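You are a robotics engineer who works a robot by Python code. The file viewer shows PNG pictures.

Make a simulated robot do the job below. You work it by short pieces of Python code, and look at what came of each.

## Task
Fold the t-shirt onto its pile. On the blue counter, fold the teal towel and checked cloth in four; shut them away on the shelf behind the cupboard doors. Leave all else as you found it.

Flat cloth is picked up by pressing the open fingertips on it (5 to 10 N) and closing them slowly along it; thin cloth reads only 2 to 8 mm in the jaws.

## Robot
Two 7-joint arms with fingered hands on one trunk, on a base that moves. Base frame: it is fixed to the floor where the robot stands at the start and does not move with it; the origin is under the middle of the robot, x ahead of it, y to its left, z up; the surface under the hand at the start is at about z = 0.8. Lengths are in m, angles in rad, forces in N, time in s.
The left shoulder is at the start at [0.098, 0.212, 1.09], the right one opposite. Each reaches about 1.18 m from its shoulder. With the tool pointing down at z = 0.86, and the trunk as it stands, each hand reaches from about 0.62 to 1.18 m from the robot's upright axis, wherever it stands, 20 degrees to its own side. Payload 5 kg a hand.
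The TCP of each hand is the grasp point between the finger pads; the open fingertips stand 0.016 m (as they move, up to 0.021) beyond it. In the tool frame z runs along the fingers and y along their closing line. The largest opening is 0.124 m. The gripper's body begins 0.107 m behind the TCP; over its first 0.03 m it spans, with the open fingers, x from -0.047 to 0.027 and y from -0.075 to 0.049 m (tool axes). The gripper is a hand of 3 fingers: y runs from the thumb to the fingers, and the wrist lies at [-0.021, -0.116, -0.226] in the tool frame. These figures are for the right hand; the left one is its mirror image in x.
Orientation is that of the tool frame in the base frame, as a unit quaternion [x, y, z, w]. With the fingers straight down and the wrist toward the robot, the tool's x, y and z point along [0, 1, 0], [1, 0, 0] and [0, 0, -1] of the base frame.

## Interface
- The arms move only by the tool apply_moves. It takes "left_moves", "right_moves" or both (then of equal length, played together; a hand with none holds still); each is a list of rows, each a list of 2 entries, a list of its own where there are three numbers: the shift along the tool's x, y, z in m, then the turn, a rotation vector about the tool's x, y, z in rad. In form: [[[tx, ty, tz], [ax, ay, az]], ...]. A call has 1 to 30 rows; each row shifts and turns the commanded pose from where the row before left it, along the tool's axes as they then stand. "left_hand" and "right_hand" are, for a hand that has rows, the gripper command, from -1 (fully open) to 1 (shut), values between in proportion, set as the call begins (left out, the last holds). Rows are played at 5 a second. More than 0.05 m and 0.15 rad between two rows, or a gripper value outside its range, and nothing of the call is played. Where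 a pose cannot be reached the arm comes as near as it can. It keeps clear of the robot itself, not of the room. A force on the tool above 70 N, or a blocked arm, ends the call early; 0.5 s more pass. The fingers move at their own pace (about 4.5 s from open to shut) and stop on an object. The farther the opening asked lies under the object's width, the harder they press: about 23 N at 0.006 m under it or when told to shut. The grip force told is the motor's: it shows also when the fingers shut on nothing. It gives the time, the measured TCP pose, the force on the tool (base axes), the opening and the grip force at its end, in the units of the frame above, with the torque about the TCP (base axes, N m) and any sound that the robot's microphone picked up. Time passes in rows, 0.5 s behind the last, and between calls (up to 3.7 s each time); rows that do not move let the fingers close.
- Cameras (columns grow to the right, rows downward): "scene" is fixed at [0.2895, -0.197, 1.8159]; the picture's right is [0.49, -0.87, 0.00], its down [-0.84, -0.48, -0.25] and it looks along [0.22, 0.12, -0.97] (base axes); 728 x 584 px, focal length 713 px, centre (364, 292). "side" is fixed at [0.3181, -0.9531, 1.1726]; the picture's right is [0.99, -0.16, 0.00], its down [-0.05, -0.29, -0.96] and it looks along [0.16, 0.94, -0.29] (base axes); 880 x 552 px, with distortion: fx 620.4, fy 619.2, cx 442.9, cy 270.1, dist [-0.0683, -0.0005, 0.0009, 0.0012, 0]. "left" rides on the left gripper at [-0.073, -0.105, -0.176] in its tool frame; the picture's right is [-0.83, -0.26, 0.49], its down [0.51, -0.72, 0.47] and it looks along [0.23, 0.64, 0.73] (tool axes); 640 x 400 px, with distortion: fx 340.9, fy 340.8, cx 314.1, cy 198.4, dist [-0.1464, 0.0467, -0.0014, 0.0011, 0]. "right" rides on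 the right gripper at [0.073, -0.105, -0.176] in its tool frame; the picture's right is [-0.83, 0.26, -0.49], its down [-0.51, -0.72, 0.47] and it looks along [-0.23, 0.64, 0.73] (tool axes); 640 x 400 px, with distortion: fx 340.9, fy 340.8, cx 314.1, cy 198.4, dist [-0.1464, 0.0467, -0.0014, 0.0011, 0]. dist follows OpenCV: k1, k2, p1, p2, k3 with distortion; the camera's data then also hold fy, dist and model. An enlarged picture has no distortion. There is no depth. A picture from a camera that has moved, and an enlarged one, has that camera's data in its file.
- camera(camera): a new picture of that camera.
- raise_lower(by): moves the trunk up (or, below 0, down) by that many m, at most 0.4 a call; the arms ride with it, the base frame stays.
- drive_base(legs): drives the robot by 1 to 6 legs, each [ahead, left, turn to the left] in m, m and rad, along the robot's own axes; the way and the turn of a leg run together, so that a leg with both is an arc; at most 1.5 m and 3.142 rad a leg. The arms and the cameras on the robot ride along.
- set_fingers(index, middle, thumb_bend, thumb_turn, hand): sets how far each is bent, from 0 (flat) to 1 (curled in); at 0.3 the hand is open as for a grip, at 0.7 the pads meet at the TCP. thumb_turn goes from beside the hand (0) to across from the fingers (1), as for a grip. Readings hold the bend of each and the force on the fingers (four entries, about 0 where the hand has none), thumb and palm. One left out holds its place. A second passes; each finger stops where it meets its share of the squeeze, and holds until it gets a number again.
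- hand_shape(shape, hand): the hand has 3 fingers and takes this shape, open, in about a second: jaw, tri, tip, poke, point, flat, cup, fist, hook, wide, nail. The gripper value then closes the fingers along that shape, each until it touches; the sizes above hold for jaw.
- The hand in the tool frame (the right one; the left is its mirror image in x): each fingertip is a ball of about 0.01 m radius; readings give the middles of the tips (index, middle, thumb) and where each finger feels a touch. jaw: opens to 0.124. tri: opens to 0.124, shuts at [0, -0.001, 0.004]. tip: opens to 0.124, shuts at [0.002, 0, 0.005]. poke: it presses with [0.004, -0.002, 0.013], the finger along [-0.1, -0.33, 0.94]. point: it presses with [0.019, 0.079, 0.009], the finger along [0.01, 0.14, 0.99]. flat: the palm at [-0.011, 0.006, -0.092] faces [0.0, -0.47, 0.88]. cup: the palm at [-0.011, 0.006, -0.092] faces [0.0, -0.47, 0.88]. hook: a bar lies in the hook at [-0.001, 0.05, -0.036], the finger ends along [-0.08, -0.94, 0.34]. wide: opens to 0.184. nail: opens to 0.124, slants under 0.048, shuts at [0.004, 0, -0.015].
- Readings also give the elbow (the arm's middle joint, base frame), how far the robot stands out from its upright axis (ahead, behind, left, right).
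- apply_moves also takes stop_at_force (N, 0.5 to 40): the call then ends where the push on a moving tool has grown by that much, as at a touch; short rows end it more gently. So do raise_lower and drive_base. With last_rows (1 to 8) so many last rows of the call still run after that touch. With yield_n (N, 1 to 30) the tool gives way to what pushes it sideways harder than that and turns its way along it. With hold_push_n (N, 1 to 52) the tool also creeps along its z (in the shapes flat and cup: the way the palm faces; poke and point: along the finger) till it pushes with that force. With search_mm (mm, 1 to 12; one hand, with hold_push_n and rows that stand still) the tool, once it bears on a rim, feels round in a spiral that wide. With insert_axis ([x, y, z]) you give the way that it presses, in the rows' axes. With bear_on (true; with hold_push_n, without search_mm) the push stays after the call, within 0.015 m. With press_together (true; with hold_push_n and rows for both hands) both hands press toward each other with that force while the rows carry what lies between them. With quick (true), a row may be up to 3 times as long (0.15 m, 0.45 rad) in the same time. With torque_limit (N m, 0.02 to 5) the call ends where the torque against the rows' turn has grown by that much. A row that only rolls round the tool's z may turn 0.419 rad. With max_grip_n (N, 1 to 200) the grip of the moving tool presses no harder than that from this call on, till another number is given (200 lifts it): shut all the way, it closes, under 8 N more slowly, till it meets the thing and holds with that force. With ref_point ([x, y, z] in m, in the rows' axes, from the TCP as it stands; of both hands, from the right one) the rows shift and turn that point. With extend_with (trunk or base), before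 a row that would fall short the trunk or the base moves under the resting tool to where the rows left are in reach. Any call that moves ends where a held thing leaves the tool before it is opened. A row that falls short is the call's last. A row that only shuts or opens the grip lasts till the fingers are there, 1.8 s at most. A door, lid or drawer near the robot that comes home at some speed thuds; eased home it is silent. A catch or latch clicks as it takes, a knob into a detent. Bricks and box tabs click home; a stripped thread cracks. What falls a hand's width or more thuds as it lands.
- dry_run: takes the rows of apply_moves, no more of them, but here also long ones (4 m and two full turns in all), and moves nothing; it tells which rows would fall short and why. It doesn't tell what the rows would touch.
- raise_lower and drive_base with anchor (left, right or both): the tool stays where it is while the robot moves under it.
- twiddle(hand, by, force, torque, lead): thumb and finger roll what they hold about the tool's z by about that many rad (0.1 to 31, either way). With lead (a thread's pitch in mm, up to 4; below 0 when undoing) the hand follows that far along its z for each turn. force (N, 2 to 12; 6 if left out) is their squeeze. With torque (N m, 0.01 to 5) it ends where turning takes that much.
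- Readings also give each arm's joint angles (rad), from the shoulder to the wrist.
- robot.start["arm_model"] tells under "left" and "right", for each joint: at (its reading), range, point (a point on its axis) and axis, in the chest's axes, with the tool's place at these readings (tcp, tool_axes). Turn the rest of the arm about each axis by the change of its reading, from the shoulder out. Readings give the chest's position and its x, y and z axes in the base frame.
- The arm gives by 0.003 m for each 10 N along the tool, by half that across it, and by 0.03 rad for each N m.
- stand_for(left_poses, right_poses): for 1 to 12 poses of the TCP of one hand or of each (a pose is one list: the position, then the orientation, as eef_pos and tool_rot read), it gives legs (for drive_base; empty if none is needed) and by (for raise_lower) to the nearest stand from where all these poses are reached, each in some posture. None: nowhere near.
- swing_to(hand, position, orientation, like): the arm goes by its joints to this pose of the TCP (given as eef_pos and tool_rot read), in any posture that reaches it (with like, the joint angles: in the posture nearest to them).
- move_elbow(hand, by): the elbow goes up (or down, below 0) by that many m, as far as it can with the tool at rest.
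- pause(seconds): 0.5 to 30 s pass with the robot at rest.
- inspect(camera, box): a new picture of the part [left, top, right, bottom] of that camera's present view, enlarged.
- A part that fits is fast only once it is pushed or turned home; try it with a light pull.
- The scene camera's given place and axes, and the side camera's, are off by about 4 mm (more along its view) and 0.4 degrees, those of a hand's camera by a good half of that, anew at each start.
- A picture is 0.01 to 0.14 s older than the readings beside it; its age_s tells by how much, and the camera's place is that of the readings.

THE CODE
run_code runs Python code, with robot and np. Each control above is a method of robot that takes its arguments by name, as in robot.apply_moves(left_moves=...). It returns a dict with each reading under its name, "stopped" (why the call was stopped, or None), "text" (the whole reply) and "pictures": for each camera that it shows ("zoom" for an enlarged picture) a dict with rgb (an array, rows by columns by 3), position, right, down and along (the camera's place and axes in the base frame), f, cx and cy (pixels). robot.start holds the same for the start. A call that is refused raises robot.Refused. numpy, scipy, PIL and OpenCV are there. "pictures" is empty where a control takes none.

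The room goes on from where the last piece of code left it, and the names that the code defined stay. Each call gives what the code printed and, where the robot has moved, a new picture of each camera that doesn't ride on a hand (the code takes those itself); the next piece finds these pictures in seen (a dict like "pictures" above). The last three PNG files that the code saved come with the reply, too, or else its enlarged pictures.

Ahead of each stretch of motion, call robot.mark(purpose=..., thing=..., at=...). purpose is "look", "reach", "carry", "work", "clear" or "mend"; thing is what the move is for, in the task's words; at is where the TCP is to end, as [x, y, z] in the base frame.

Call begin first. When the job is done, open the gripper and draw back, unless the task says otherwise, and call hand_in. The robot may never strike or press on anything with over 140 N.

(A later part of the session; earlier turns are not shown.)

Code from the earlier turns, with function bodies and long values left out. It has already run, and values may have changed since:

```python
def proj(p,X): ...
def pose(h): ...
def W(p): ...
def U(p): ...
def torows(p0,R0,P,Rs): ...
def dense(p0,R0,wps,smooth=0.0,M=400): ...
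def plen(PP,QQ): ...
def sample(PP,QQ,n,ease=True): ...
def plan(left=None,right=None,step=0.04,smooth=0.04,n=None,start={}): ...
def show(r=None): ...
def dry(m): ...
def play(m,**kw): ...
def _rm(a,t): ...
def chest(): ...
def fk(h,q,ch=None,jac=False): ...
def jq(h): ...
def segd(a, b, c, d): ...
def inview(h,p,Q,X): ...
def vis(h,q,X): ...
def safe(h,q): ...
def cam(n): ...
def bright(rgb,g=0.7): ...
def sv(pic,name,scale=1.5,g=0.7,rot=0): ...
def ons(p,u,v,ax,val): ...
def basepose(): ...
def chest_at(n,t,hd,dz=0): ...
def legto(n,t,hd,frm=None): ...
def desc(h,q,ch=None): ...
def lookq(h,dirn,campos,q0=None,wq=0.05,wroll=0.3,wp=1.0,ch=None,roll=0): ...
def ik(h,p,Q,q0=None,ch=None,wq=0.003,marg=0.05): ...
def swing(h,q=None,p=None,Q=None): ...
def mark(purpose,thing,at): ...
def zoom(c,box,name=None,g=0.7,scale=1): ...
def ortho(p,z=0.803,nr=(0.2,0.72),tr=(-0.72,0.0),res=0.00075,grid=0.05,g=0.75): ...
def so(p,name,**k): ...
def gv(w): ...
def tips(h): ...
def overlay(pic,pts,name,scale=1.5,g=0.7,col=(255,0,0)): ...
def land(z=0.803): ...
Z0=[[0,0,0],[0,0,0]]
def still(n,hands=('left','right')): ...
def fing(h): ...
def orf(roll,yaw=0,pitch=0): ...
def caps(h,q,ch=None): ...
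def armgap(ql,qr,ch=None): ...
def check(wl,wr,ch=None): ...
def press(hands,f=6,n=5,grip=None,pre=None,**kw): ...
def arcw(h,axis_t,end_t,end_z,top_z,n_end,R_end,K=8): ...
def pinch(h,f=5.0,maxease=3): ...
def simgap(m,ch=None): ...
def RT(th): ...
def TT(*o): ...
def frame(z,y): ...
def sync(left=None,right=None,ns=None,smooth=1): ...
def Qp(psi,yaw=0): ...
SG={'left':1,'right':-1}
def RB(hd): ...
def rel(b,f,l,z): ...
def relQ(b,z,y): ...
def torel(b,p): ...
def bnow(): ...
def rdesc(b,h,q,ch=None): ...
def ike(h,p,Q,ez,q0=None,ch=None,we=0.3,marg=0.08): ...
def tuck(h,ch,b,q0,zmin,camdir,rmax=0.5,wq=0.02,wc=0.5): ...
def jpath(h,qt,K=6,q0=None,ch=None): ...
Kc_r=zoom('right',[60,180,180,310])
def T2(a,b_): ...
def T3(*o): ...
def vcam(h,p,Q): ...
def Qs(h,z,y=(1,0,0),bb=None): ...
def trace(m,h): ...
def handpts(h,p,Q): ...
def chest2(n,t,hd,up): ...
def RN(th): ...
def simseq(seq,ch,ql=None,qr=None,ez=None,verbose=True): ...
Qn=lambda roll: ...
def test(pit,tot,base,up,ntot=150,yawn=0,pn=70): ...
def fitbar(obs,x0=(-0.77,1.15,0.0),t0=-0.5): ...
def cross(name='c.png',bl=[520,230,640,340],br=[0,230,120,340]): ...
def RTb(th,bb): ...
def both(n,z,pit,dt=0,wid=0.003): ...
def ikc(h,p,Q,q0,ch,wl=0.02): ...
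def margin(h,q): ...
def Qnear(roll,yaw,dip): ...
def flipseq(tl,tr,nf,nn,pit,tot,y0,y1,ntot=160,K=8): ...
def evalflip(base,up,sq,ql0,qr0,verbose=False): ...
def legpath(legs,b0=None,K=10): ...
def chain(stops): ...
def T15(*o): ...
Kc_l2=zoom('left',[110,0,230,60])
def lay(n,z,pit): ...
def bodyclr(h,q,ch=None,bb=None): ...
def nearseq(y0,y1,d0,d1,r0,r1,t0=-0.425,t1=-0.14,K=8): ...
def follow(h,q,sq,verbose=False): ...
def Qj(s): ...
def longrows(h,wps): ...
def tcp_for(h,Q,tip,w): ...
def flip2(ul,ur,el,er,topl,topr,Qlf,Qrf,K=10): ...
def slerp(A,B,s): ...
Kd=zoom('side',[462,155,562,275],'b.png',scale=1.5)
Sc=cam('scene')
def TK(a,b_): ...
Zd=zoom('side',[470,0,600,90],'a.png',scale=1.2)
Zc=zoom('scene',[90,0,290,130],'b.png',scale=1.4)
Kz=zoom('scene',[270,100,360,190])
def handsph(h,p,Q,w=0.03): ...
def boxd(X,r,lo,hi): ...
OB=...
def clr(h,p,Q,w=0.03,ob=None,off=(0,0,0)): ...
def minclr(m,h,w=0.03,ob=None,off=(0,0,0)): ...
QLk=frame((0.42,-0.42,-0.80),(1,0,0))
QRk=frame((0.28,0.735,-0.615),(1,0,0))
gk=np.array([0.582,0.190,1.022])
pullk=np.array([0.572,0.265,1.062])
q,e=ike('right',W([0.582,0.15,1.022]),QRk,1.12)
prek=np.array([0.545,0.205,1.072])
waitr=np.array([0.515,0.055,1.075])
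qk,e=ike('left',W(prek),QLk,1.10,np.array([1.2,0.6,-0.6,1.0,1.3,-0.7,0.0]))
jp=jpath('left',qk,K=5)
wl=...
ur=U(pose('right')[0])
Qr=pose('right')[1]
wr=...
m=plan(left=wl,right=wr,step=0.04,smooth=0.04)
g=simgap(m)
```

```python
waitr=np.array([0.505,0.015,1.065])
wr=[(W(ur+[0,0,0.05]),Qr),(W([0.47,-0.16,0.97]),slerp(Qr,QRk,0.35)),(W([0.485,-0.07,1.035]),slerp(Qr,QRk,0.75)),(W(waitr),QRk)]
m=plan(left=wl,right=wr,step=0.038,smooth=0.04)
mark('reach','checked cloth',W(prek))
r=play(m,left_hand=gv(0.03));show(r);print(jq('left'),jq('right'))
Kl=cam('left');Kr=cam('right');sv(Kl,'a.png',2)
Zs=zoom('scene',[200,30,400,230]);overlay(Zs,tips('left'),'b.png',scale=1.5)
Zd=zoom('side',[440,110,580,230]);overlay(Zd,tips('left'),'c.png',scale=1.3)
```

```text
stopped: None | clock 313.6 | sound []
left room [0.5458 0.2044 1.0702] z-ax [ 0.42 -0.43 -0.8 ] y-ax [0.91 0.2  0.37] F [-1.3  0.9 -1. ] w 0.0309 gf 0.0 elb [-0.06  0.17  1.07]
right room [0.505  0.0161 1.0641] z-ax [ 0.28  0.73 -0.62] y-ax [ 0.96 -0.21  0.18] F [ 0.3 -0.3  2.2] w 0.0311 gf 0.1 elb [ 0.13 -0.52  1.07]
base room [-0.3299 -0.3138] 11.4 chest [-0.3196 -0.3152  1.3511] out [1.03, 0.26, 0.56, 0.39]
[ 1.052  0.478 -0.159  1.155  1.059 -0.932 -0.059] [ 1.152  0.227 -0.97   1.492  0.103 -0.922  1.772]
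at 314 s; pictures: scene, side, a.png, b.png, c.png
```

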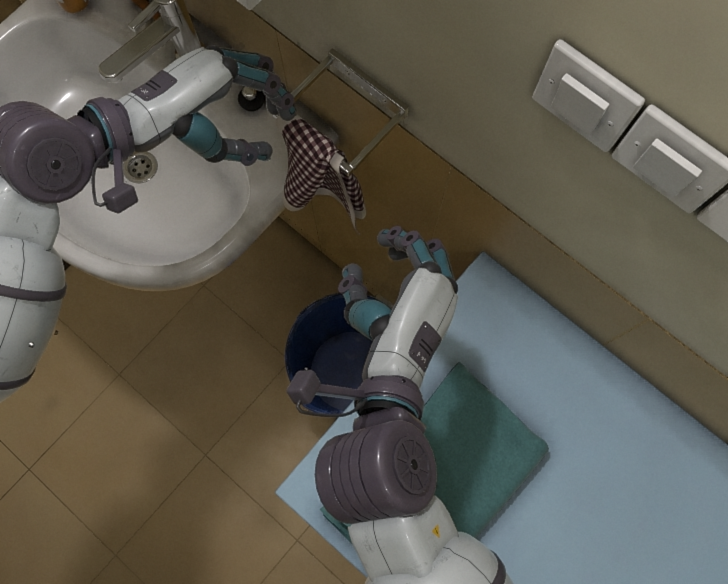

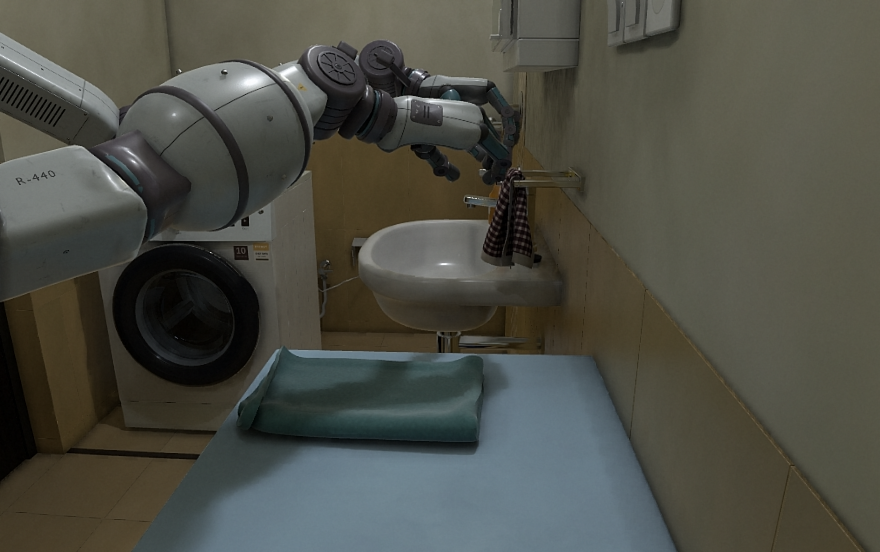

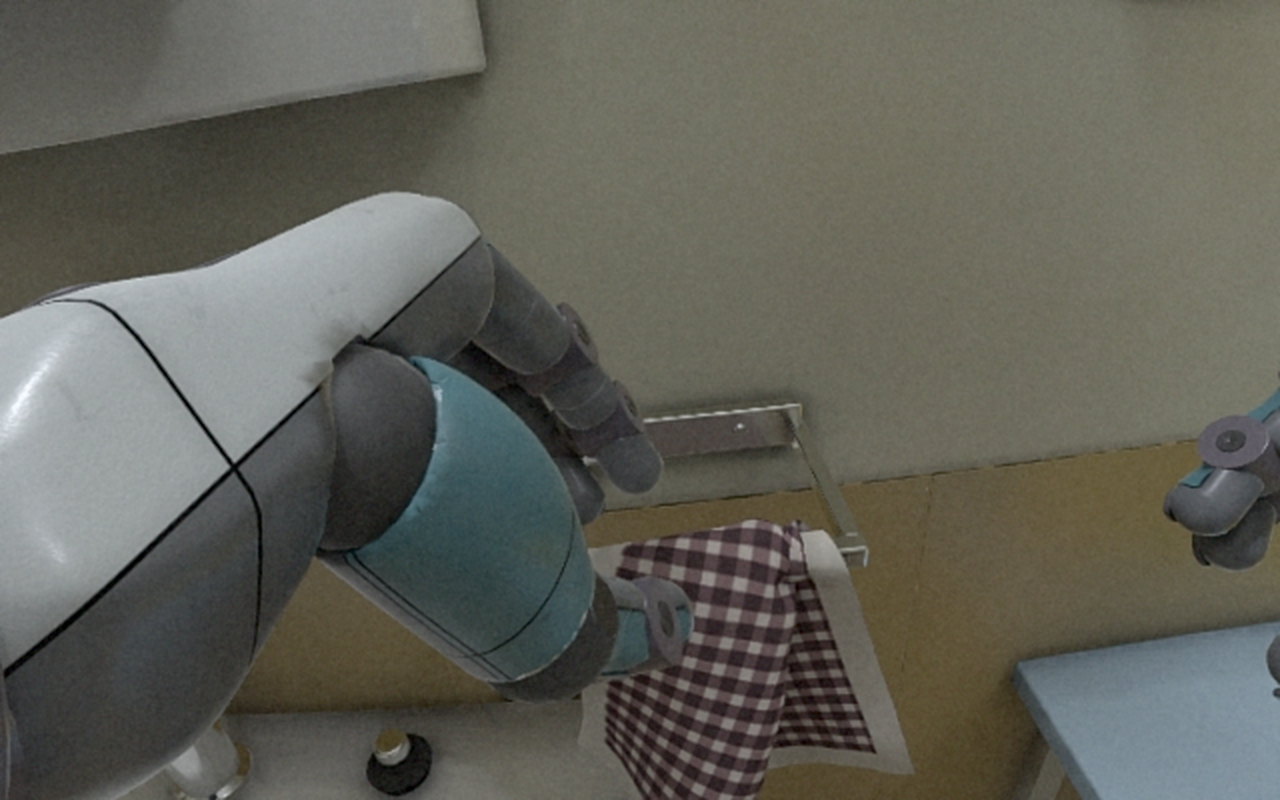

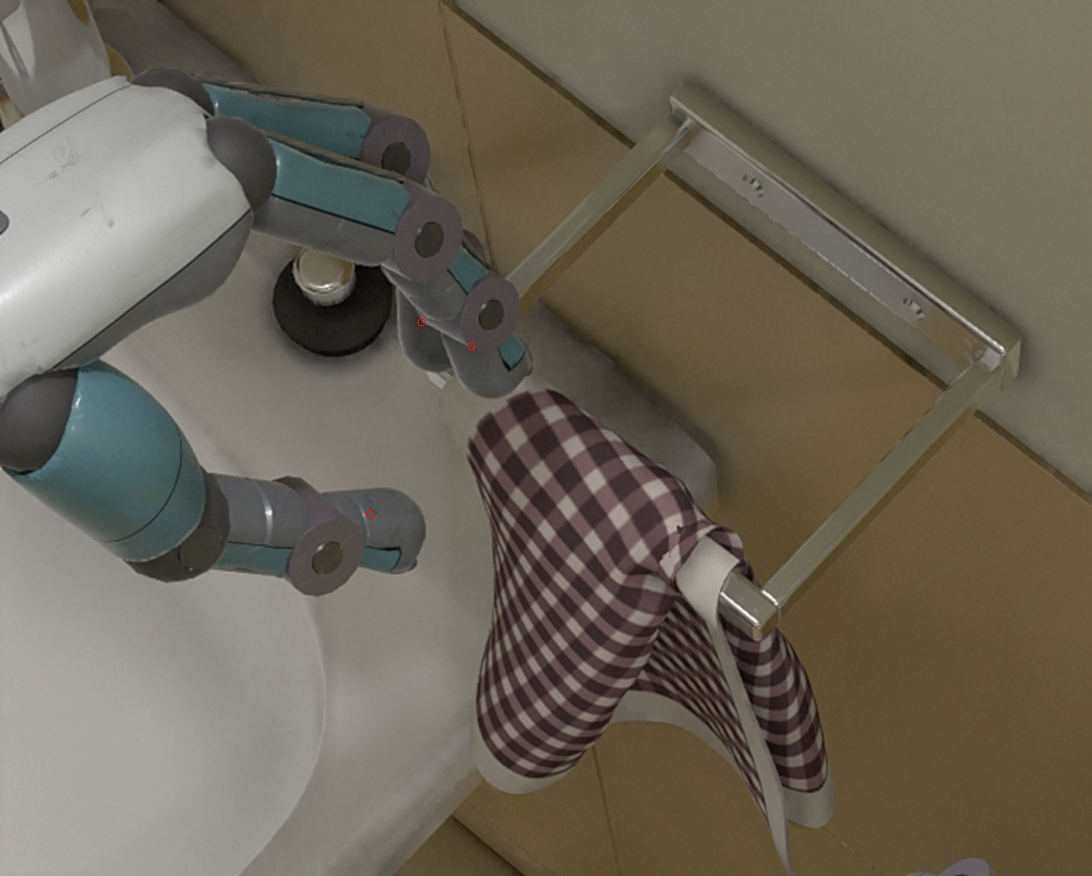

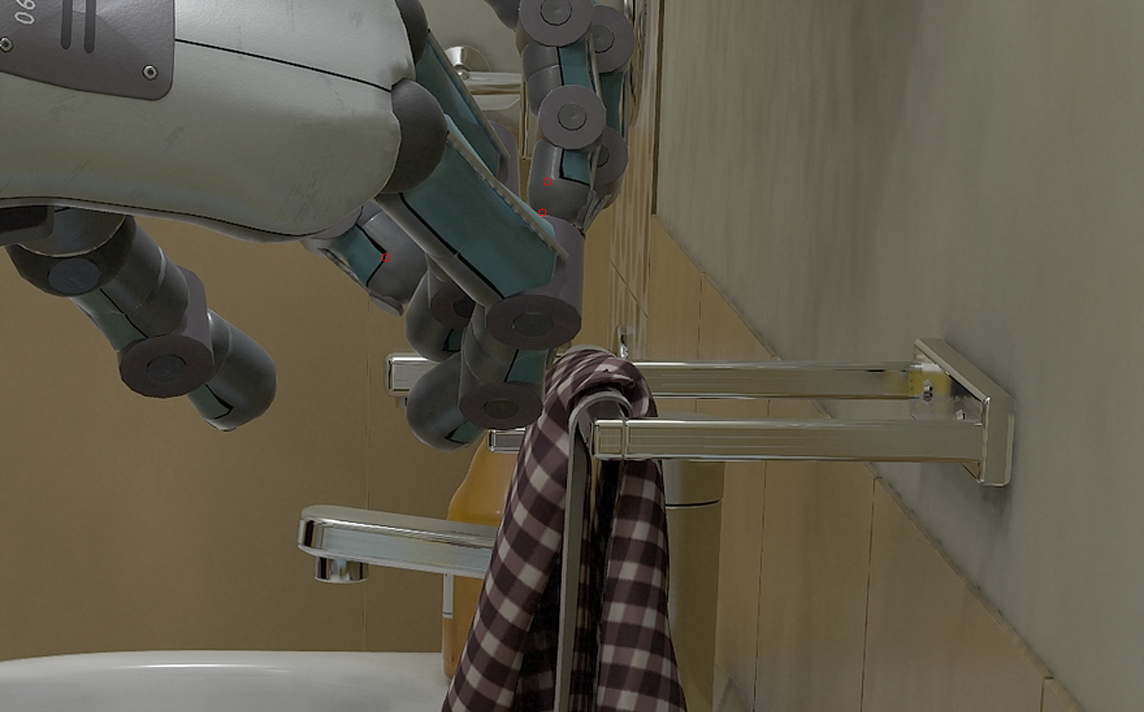

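```python
T_l=U(tips('left'))
x1,_=TT((Zs,396/1.5,518/1.5),(Zd,398/1.3,274/1.3));x2,_=TT((Zs,494/1.5,365/1.5),(Zd,559/1.3,196/1.3))
print('left true-told',(x1-T_l[2]).round(4),(x2-T_l[0]).round(4))
Zl=zoom('left',[390,240,470,300]);overlay(Zl,W(np.array([[0.5781,0.1098,1.0231],[0.5862,0.109,1.0235],[0.582,0.1232,1.0286]])),'a.png',scale=1.3)
Zr=zoom('right',[150,200,330,340]);overlay(Zr,W(np.array([[0.5781,0.1098,1.0231],[0.5862,0.109,1.0235],[0.582,0.1232,1.0286]])),'b.png',scale=1.6)
Zs2=zoom('scene',[320,200,440,310]);overlay(Zs2,tips('right'),'c.png',scale=1.2)
print(proj(Zd,tips('right'))[0]*1.3)
```

```text
left true-told [ 0.0043 -0.0043 -0.0042] [ 0.0023 -0.0065 -0.004 ]
[[428.326  272.1236]
 [432.522  361.9908]
 [218.3475 339.3596]]
at 314 s; pictures: a.png, b.png, c.png
```

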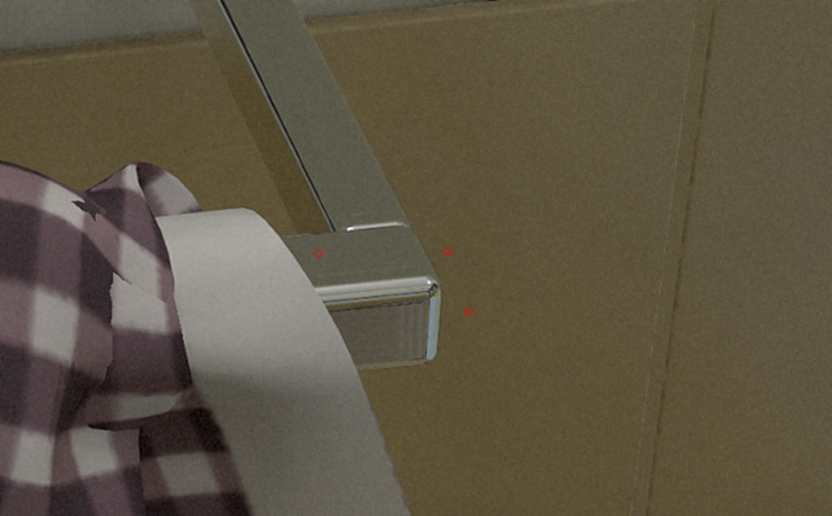

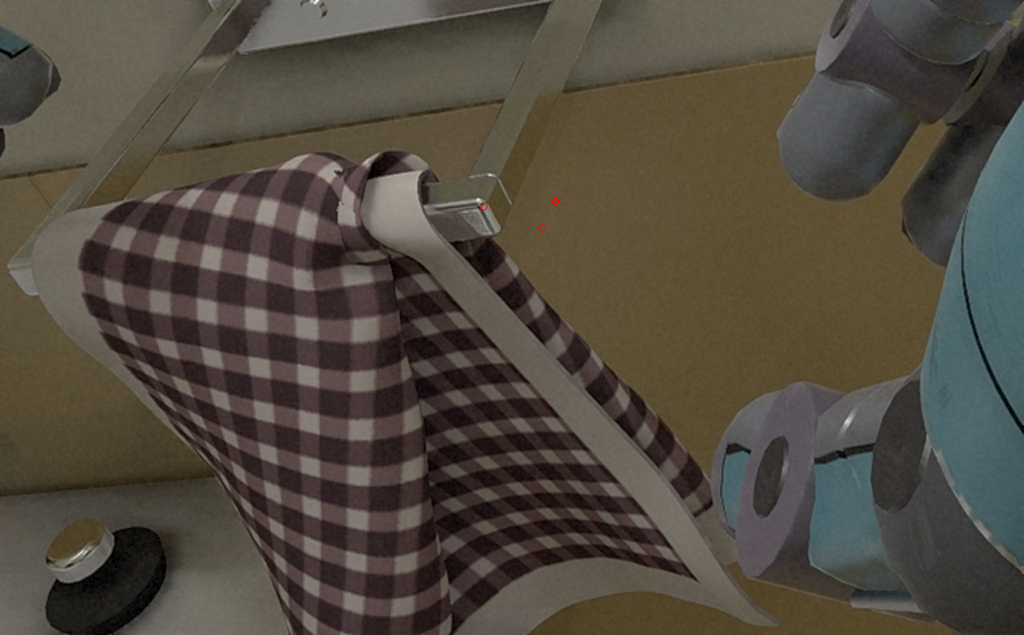

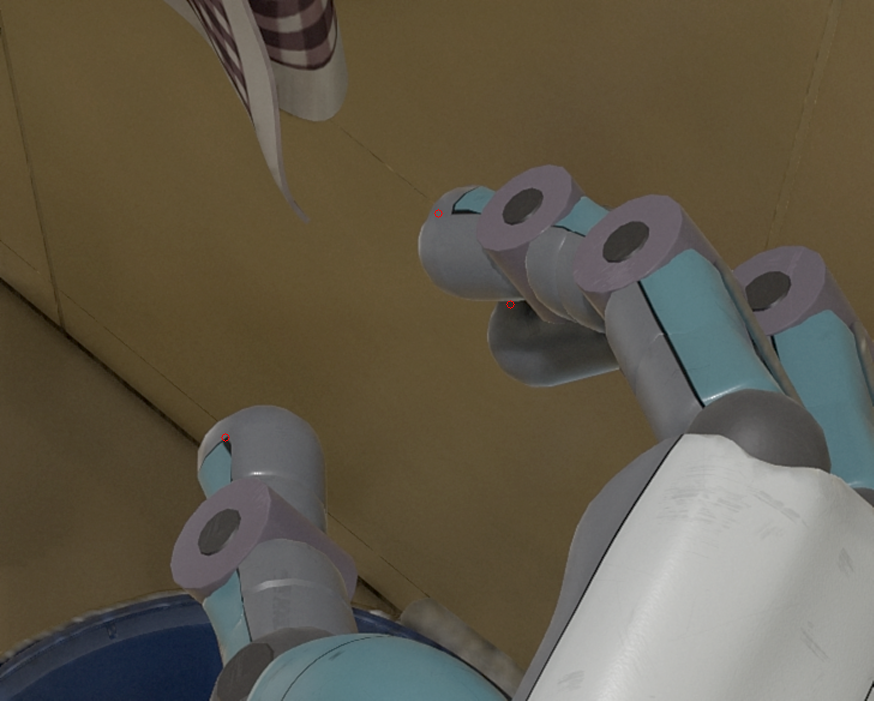

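```python
T_r=U(tips('right'))
x1,_=TT((Zs2,268/1.2,462/1.2),(Zd,238/1.3,385/1.3));x2,_=TT((Zs2,470/1.2,246/1.2),(Zd,448/1.3,315/1.3));x3,_=TT((Zs2,540/1.2,335/1.2),(Zd,450/1.3,405/1.3))
print('right true-told',(x1-T_r[2]).round(4),(x2-T_r[0]).round(4),(x3-T_r[1]).round(4))
offL=np.array([0.003,-0.005,-0.004])
gk=np.array([0.582,0.187,1.019])-offL
m=plan(left=[(W([0.574,0.197,1.063]),QLk),(W(gk),QLk)],n=7,smooth=0.012)
print(minclr(m,'left',0.04,off=offL))
mark('reach','checked cloth',W(gk))
r=play(m,left_hand=gv(0.04),stop_at_force=8);show(r)
Zs=zoom('scene',[220,50,400,210],'b.png',scale=1.5)
Zr=zoom('right',[100,170,280,330],'a.png',scale=1.6)
Zl=zoom('left',[250,190,470,350],'c.png',scale=1.6)
```

```text
right true-told [ 0.0043 -0.0066 -0.0103] [ 0.0033 -0.0061 -0.0099] [ 0.0029 -0.006  -0.0097]
{'cab': 0.036, 'door': 0.06, 'fararm': 0.005, 'neararm': 0.055, 'bar': 0.012, 'wall': 0.052, 'tap': 0.213, 'sink': 0.145, 'counter': 0.303}
stopped: None | clock 316.7 | sound []
left room [0.5791 0.1923 1.0229] z-ax [ 0.42 -0.42 -0.8 ] y-ax [0.91 0.19 0.38] F [-1.2  0.7 -1.1] w 0.0393 gf 0.0 elb [-0.04  0.15  1.07]
right room [0.5049 0.0159 1.0644] z-ax [ 0.28  0.73 -0.62] y-ax [ 0.96 -0.21  0.18] F [ 0.5 -0.1  2.4] w 0.0311 gf 0.0 elb [ 0.13 -0.52  1.07]
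base room [-0.33   -0.3137] 11.4 chest [-0.3197 -0.3152  1.3511] out [1.06, 0.26, 0.54, 0.39]
at 317 s; pictures: scene, side, b.png, a.png, c.png
```

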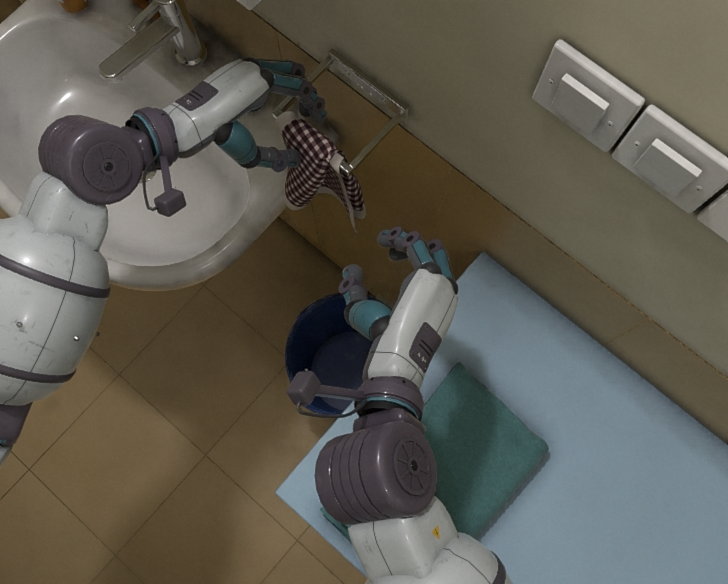

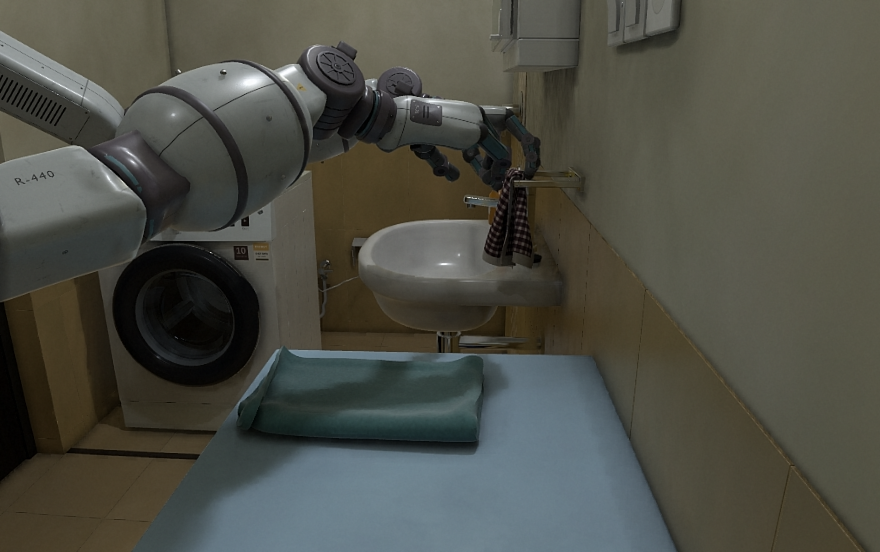

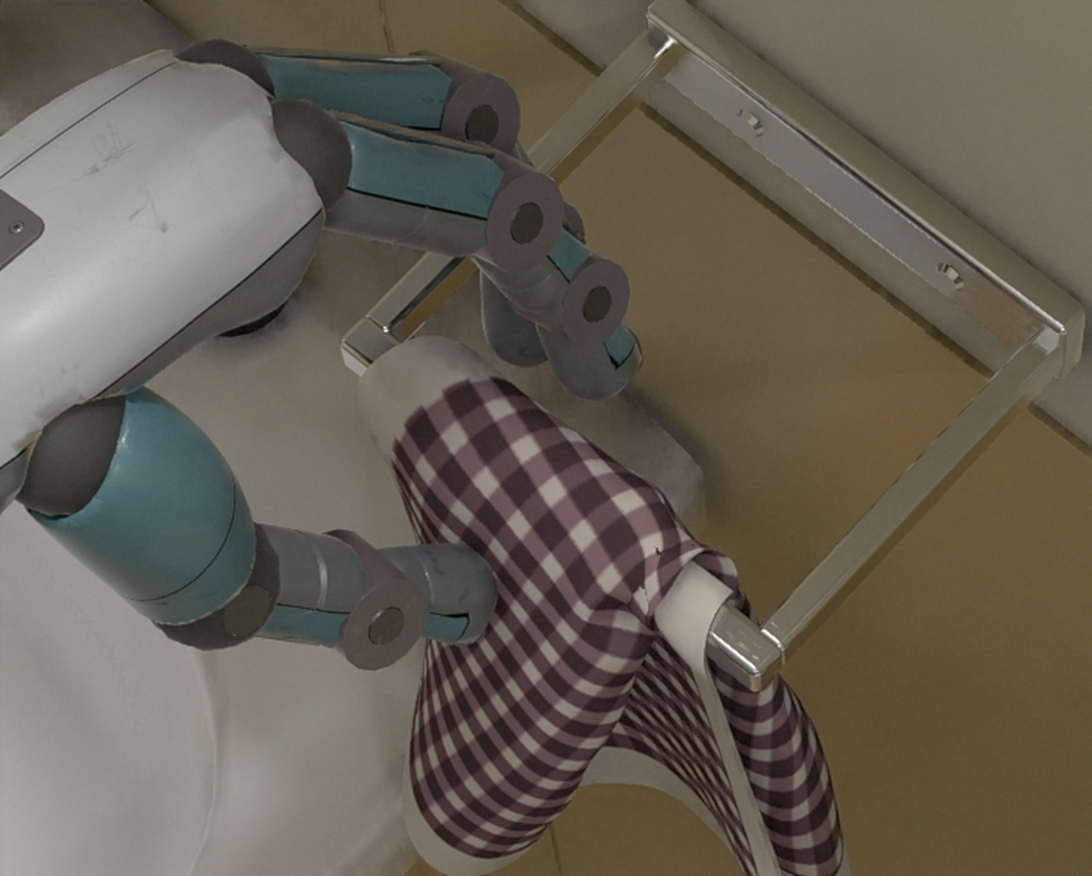

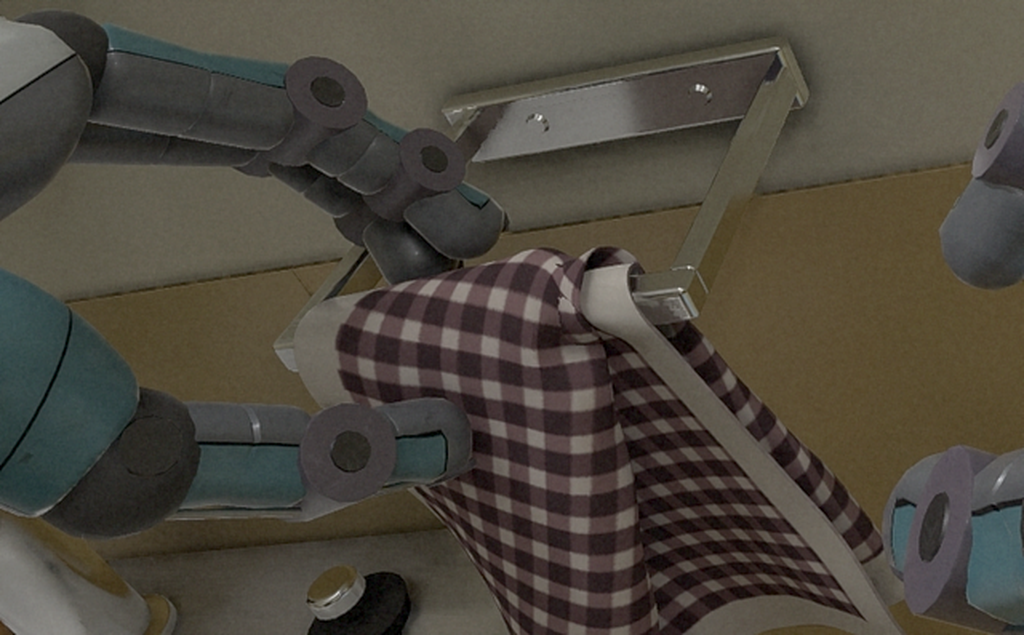

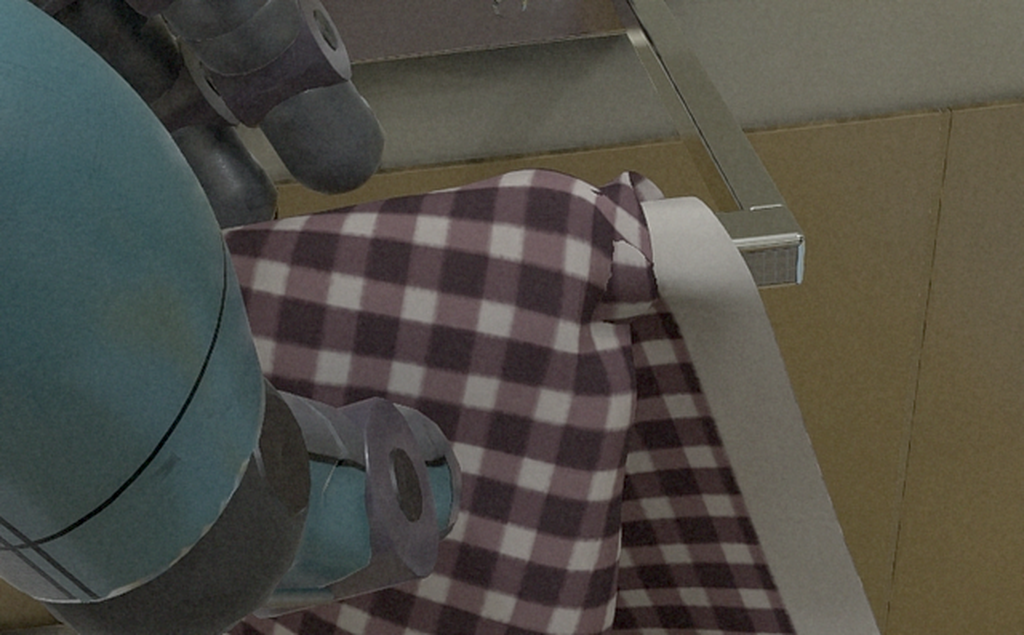

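```python
m=plan(left=[(W(gk+[0,0.002,0]),QLk)],n=2);m={k:v+[Z0]*5 for k,v in m.items()}
r=play(m,left_hand=1,max_grip_n=10);show(r);fing('left')
Zs=zoom('scene',[220,50,400,210],'b.png',scale=1.2)
m=sync(left=[(W(gk+[0,0.002,0.028]),QLk)],ns=[12],smooth=0)
mark('carry','checked cloth',W(gk+[0,0.002,0.028]))
r=play(m,stop_at_force=15);show(r);fing('left')
Zs=zoom('scene',[220,50,400,210],'c.png',scale=1.2)
Zr=zoom('right',[100,170,280,330],'a.png',scale=1.6)
```

```text
stopped: None | clock 318.6 | sound []
left room [0.5799 0.1944 1.0227] z-ax [ 0.42 -0.41 -0.81] y-ax [0.91 0.2  0.37] F [0.1 0.8 1.5] w 0.0098 gf 9.7 elb [-0.04  0.15  1.08]
right room [0.5048 0.0156 1.0639] z-ax [ 0.28  0.73 -0.62] y-ax [ 0.96 -0.21  0.18] F [ 0.5 -0.2  2.4] w 0.0311 gf 0.1 elb [ 0.13 -0.52  1.07]
base room [-0.33   -0.3137] 11.4 chest [-0.3197 -0.3153  1.3511] out [1.05, 0.26, 0.54, 0.39]
left tips [[-0.0091, 0.0164, 0.0065], [0.0149, 0.0175, 0.0058], [0.0003, -0.0178, 0.0041]] ff [0.0, 0.0, 0.1, 0.1, 0.0, 0.0] bend [0.65, 0.65, 0.66, 1.0]
stopped: None | clock 321.5 | sound []
left room [0.5788 0.1944 1.0512] z-ax [ 0.42 -0.42 -0.8 ] y-ax [0.91 0.2  0.37] F [-1.3  0.4 -1.7] w 0.0059 gf 9.7 elb [-0.03  0.15  1.08]
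right room [0.5048 0.0163 1.0643] z-ax [ 0.28  0.73 -0.62] y-ax [ 0.96 -0.21  0.18] F [0.4 0.1 2.4] w 0.0311 gf 0.0 elb [ 0.13 -0.52  1.07]
base room [-0.33   -0.3137] 11.4 chest [-0.3199 -0.3152  1.3511] out [1.05, 0.26, 0.54, 0.38]
left tips [[-0.0076, 0.0081, 0.0039], [0.0159, 0.0125, 0.0039], [0.0011, -0.0114, 0.0031]] ff [0.0, 0.1, 0.0, 0.0, 0.0, 0.1] bend [0.71, 0.7, 0.68, 1.0]
at 322 s; pictures: scene, side, b.png, c.png, a.png
```

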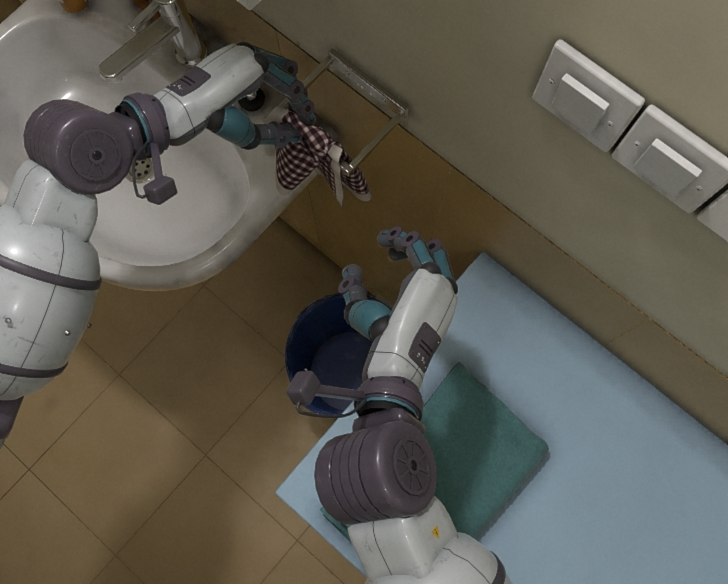

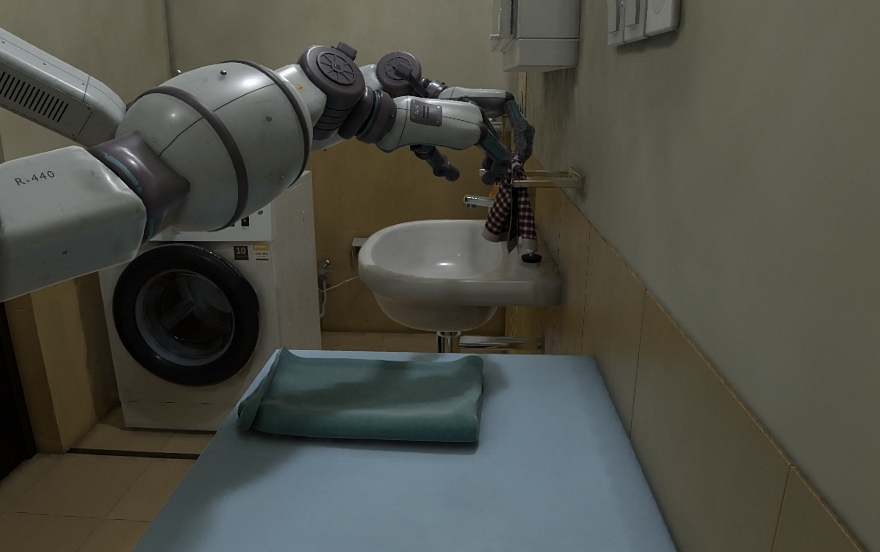

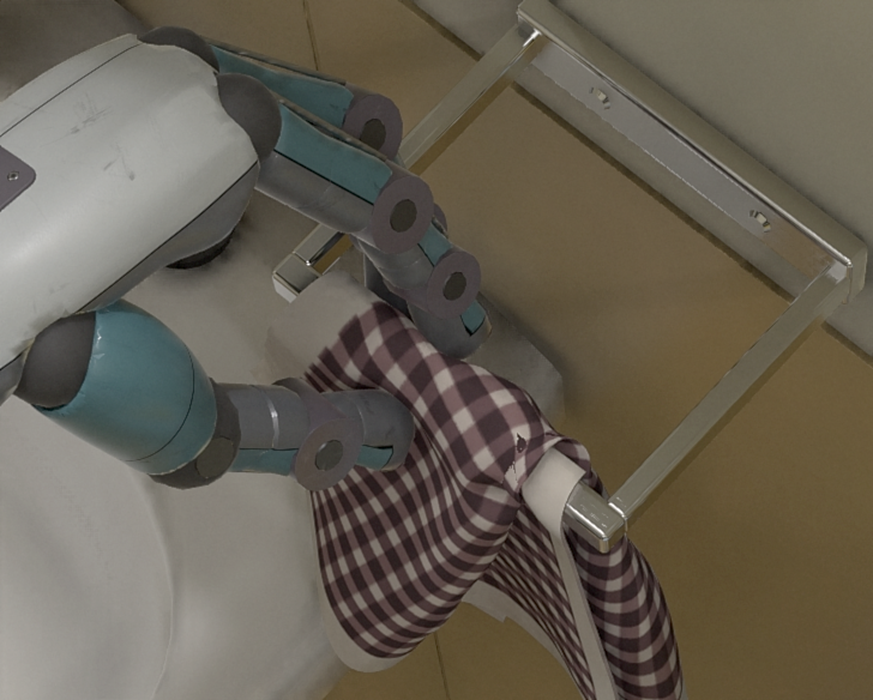

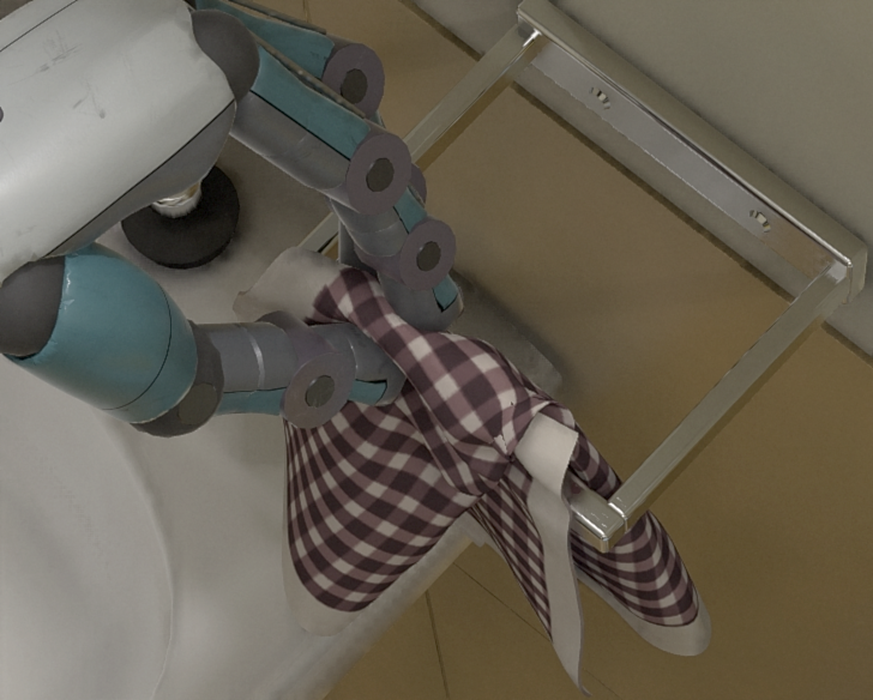

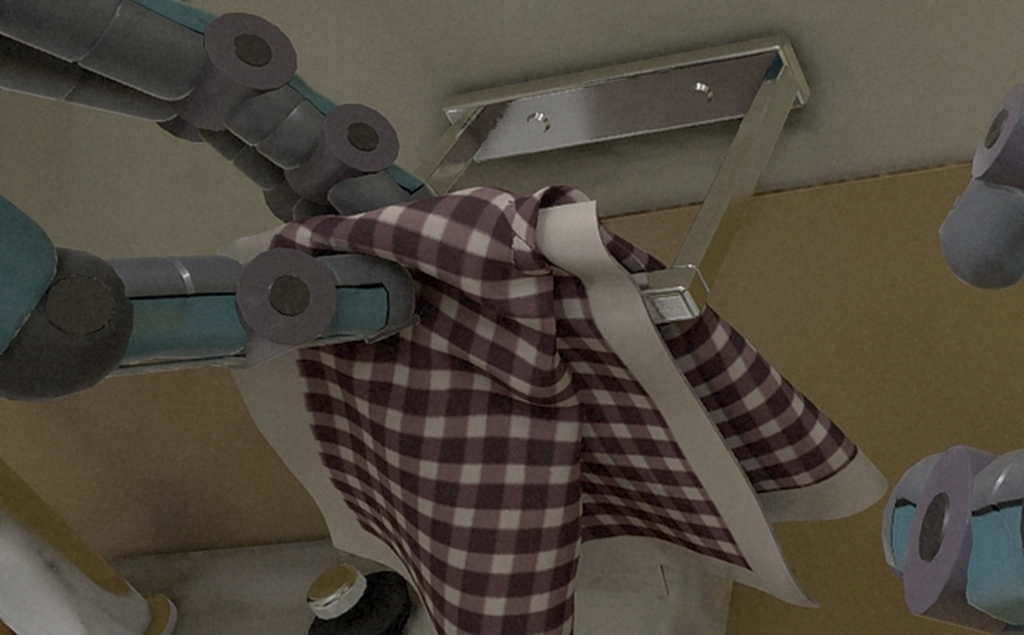

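```python
Zs=zoom('scene',[280,110,380,210],'a.png',scale=1.4)
Zd=zoom('side',[470,130,560,265],'b.png',scale=1.6)
Zl=zoom('left',[280,200,480,400],'c.png',scale=2)
```

```text
at 324 s; pictures: a.png, b.png, c.png
```

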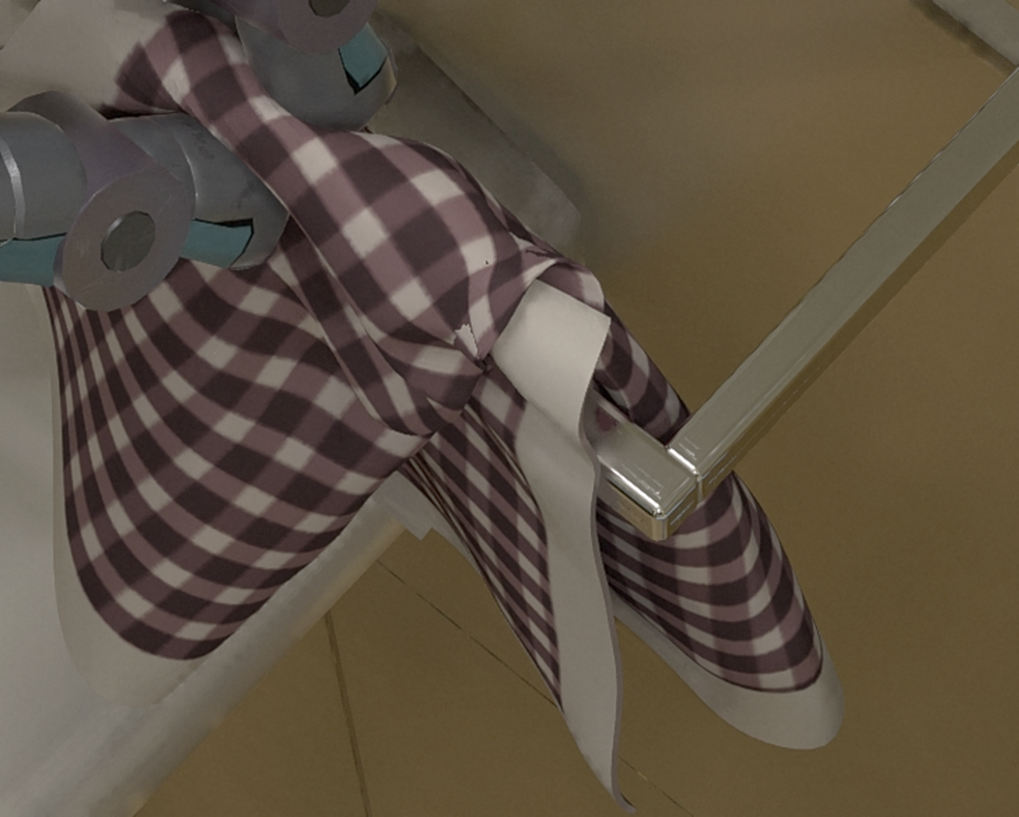

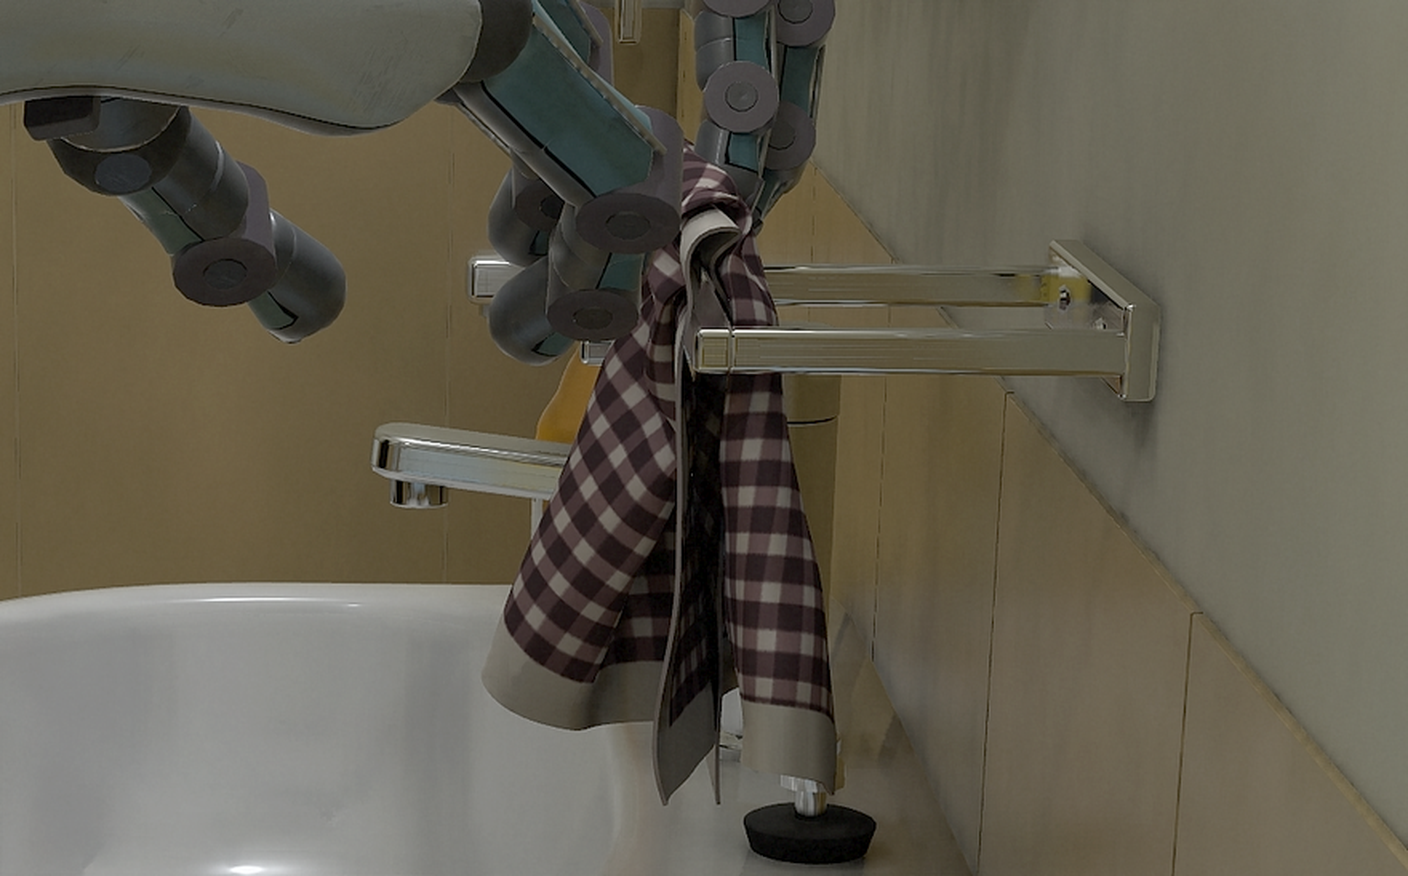

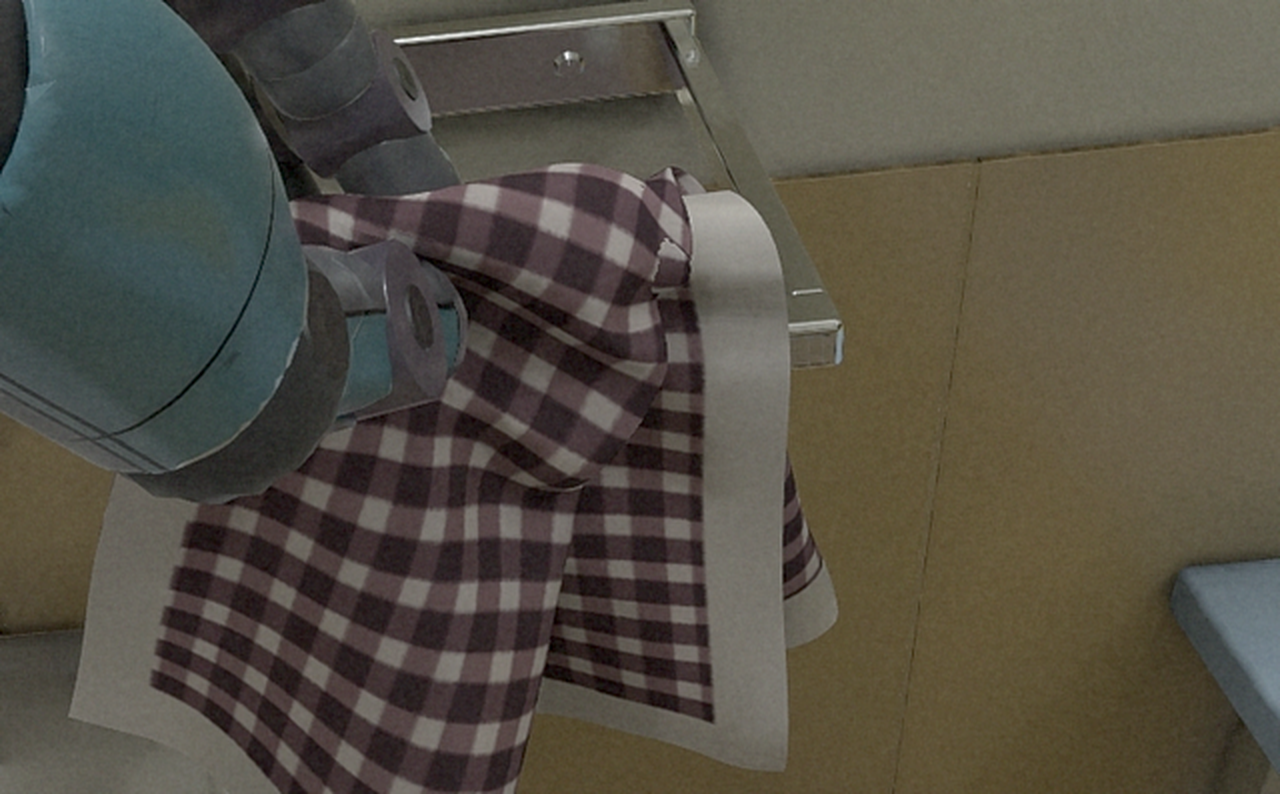

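```python
Kr2=cam('right');Kl2=cam('left')
offR=np.array([0.0035,-0.0062,-0.010])
def shifted(p,off):
    d=dict(p);d['position']=np.array(p['position'])+W(off);return d
print('far corner now',TT((shifted(Zl,offL),72/2,718/2),(shifted(Zr,offR),335/1.6,548/1.6)))
print('near corner now',TT((shifted(Zl,offL),785/2,770/2),(shifted(Zr,offR),818/1.6,605/1.6),(Zs,634/1.4,810/1.4),(Zd,665/1.6,803/1.6)))
print('back near corner',TT((Zs,420/1.4,540/1.4),(Zd,718/1.6,803/1.6)))
print('back bulge',TT((Zs,830/1.4,740/1.4),(Zd,815/1.6,790/1.6)))
print('far corner at first',TT((shifted(Kl,offL),580/2,742/2),(shifted(Kc_l2,offL),115/1.5,105/1.5)))
print('plug',TT((Sc,252,98),(Zd,810/1.6,825/1.6)))
sv(Kr2,'a.png',2);sv(Kl2,'b.png',2)
```

```text
far corner now (array([0.5676, 0.2586, 0.9551]), [0.0014, 0.0014])
near corner now (array([0.5738, 0.1167, 0.9033]), [0.0018, 0.0046, 0.0021, 0.002])
back near corner (array([0.5931, 0.1805, 0.8841]), [0.0012, 0.0012])
back bulge (array([0.6067, 0.0965, 0.9098]), [0.0043, 0.0043])
far corner at first (array([0.5868, 0.237 , 0.9115]), [0.0002, 0.0002])
plug (array([0.639 , 0.3646, 0.8266]), [0.0013, 0.0013])
at 324 s; pictures: a.png, b.png
```

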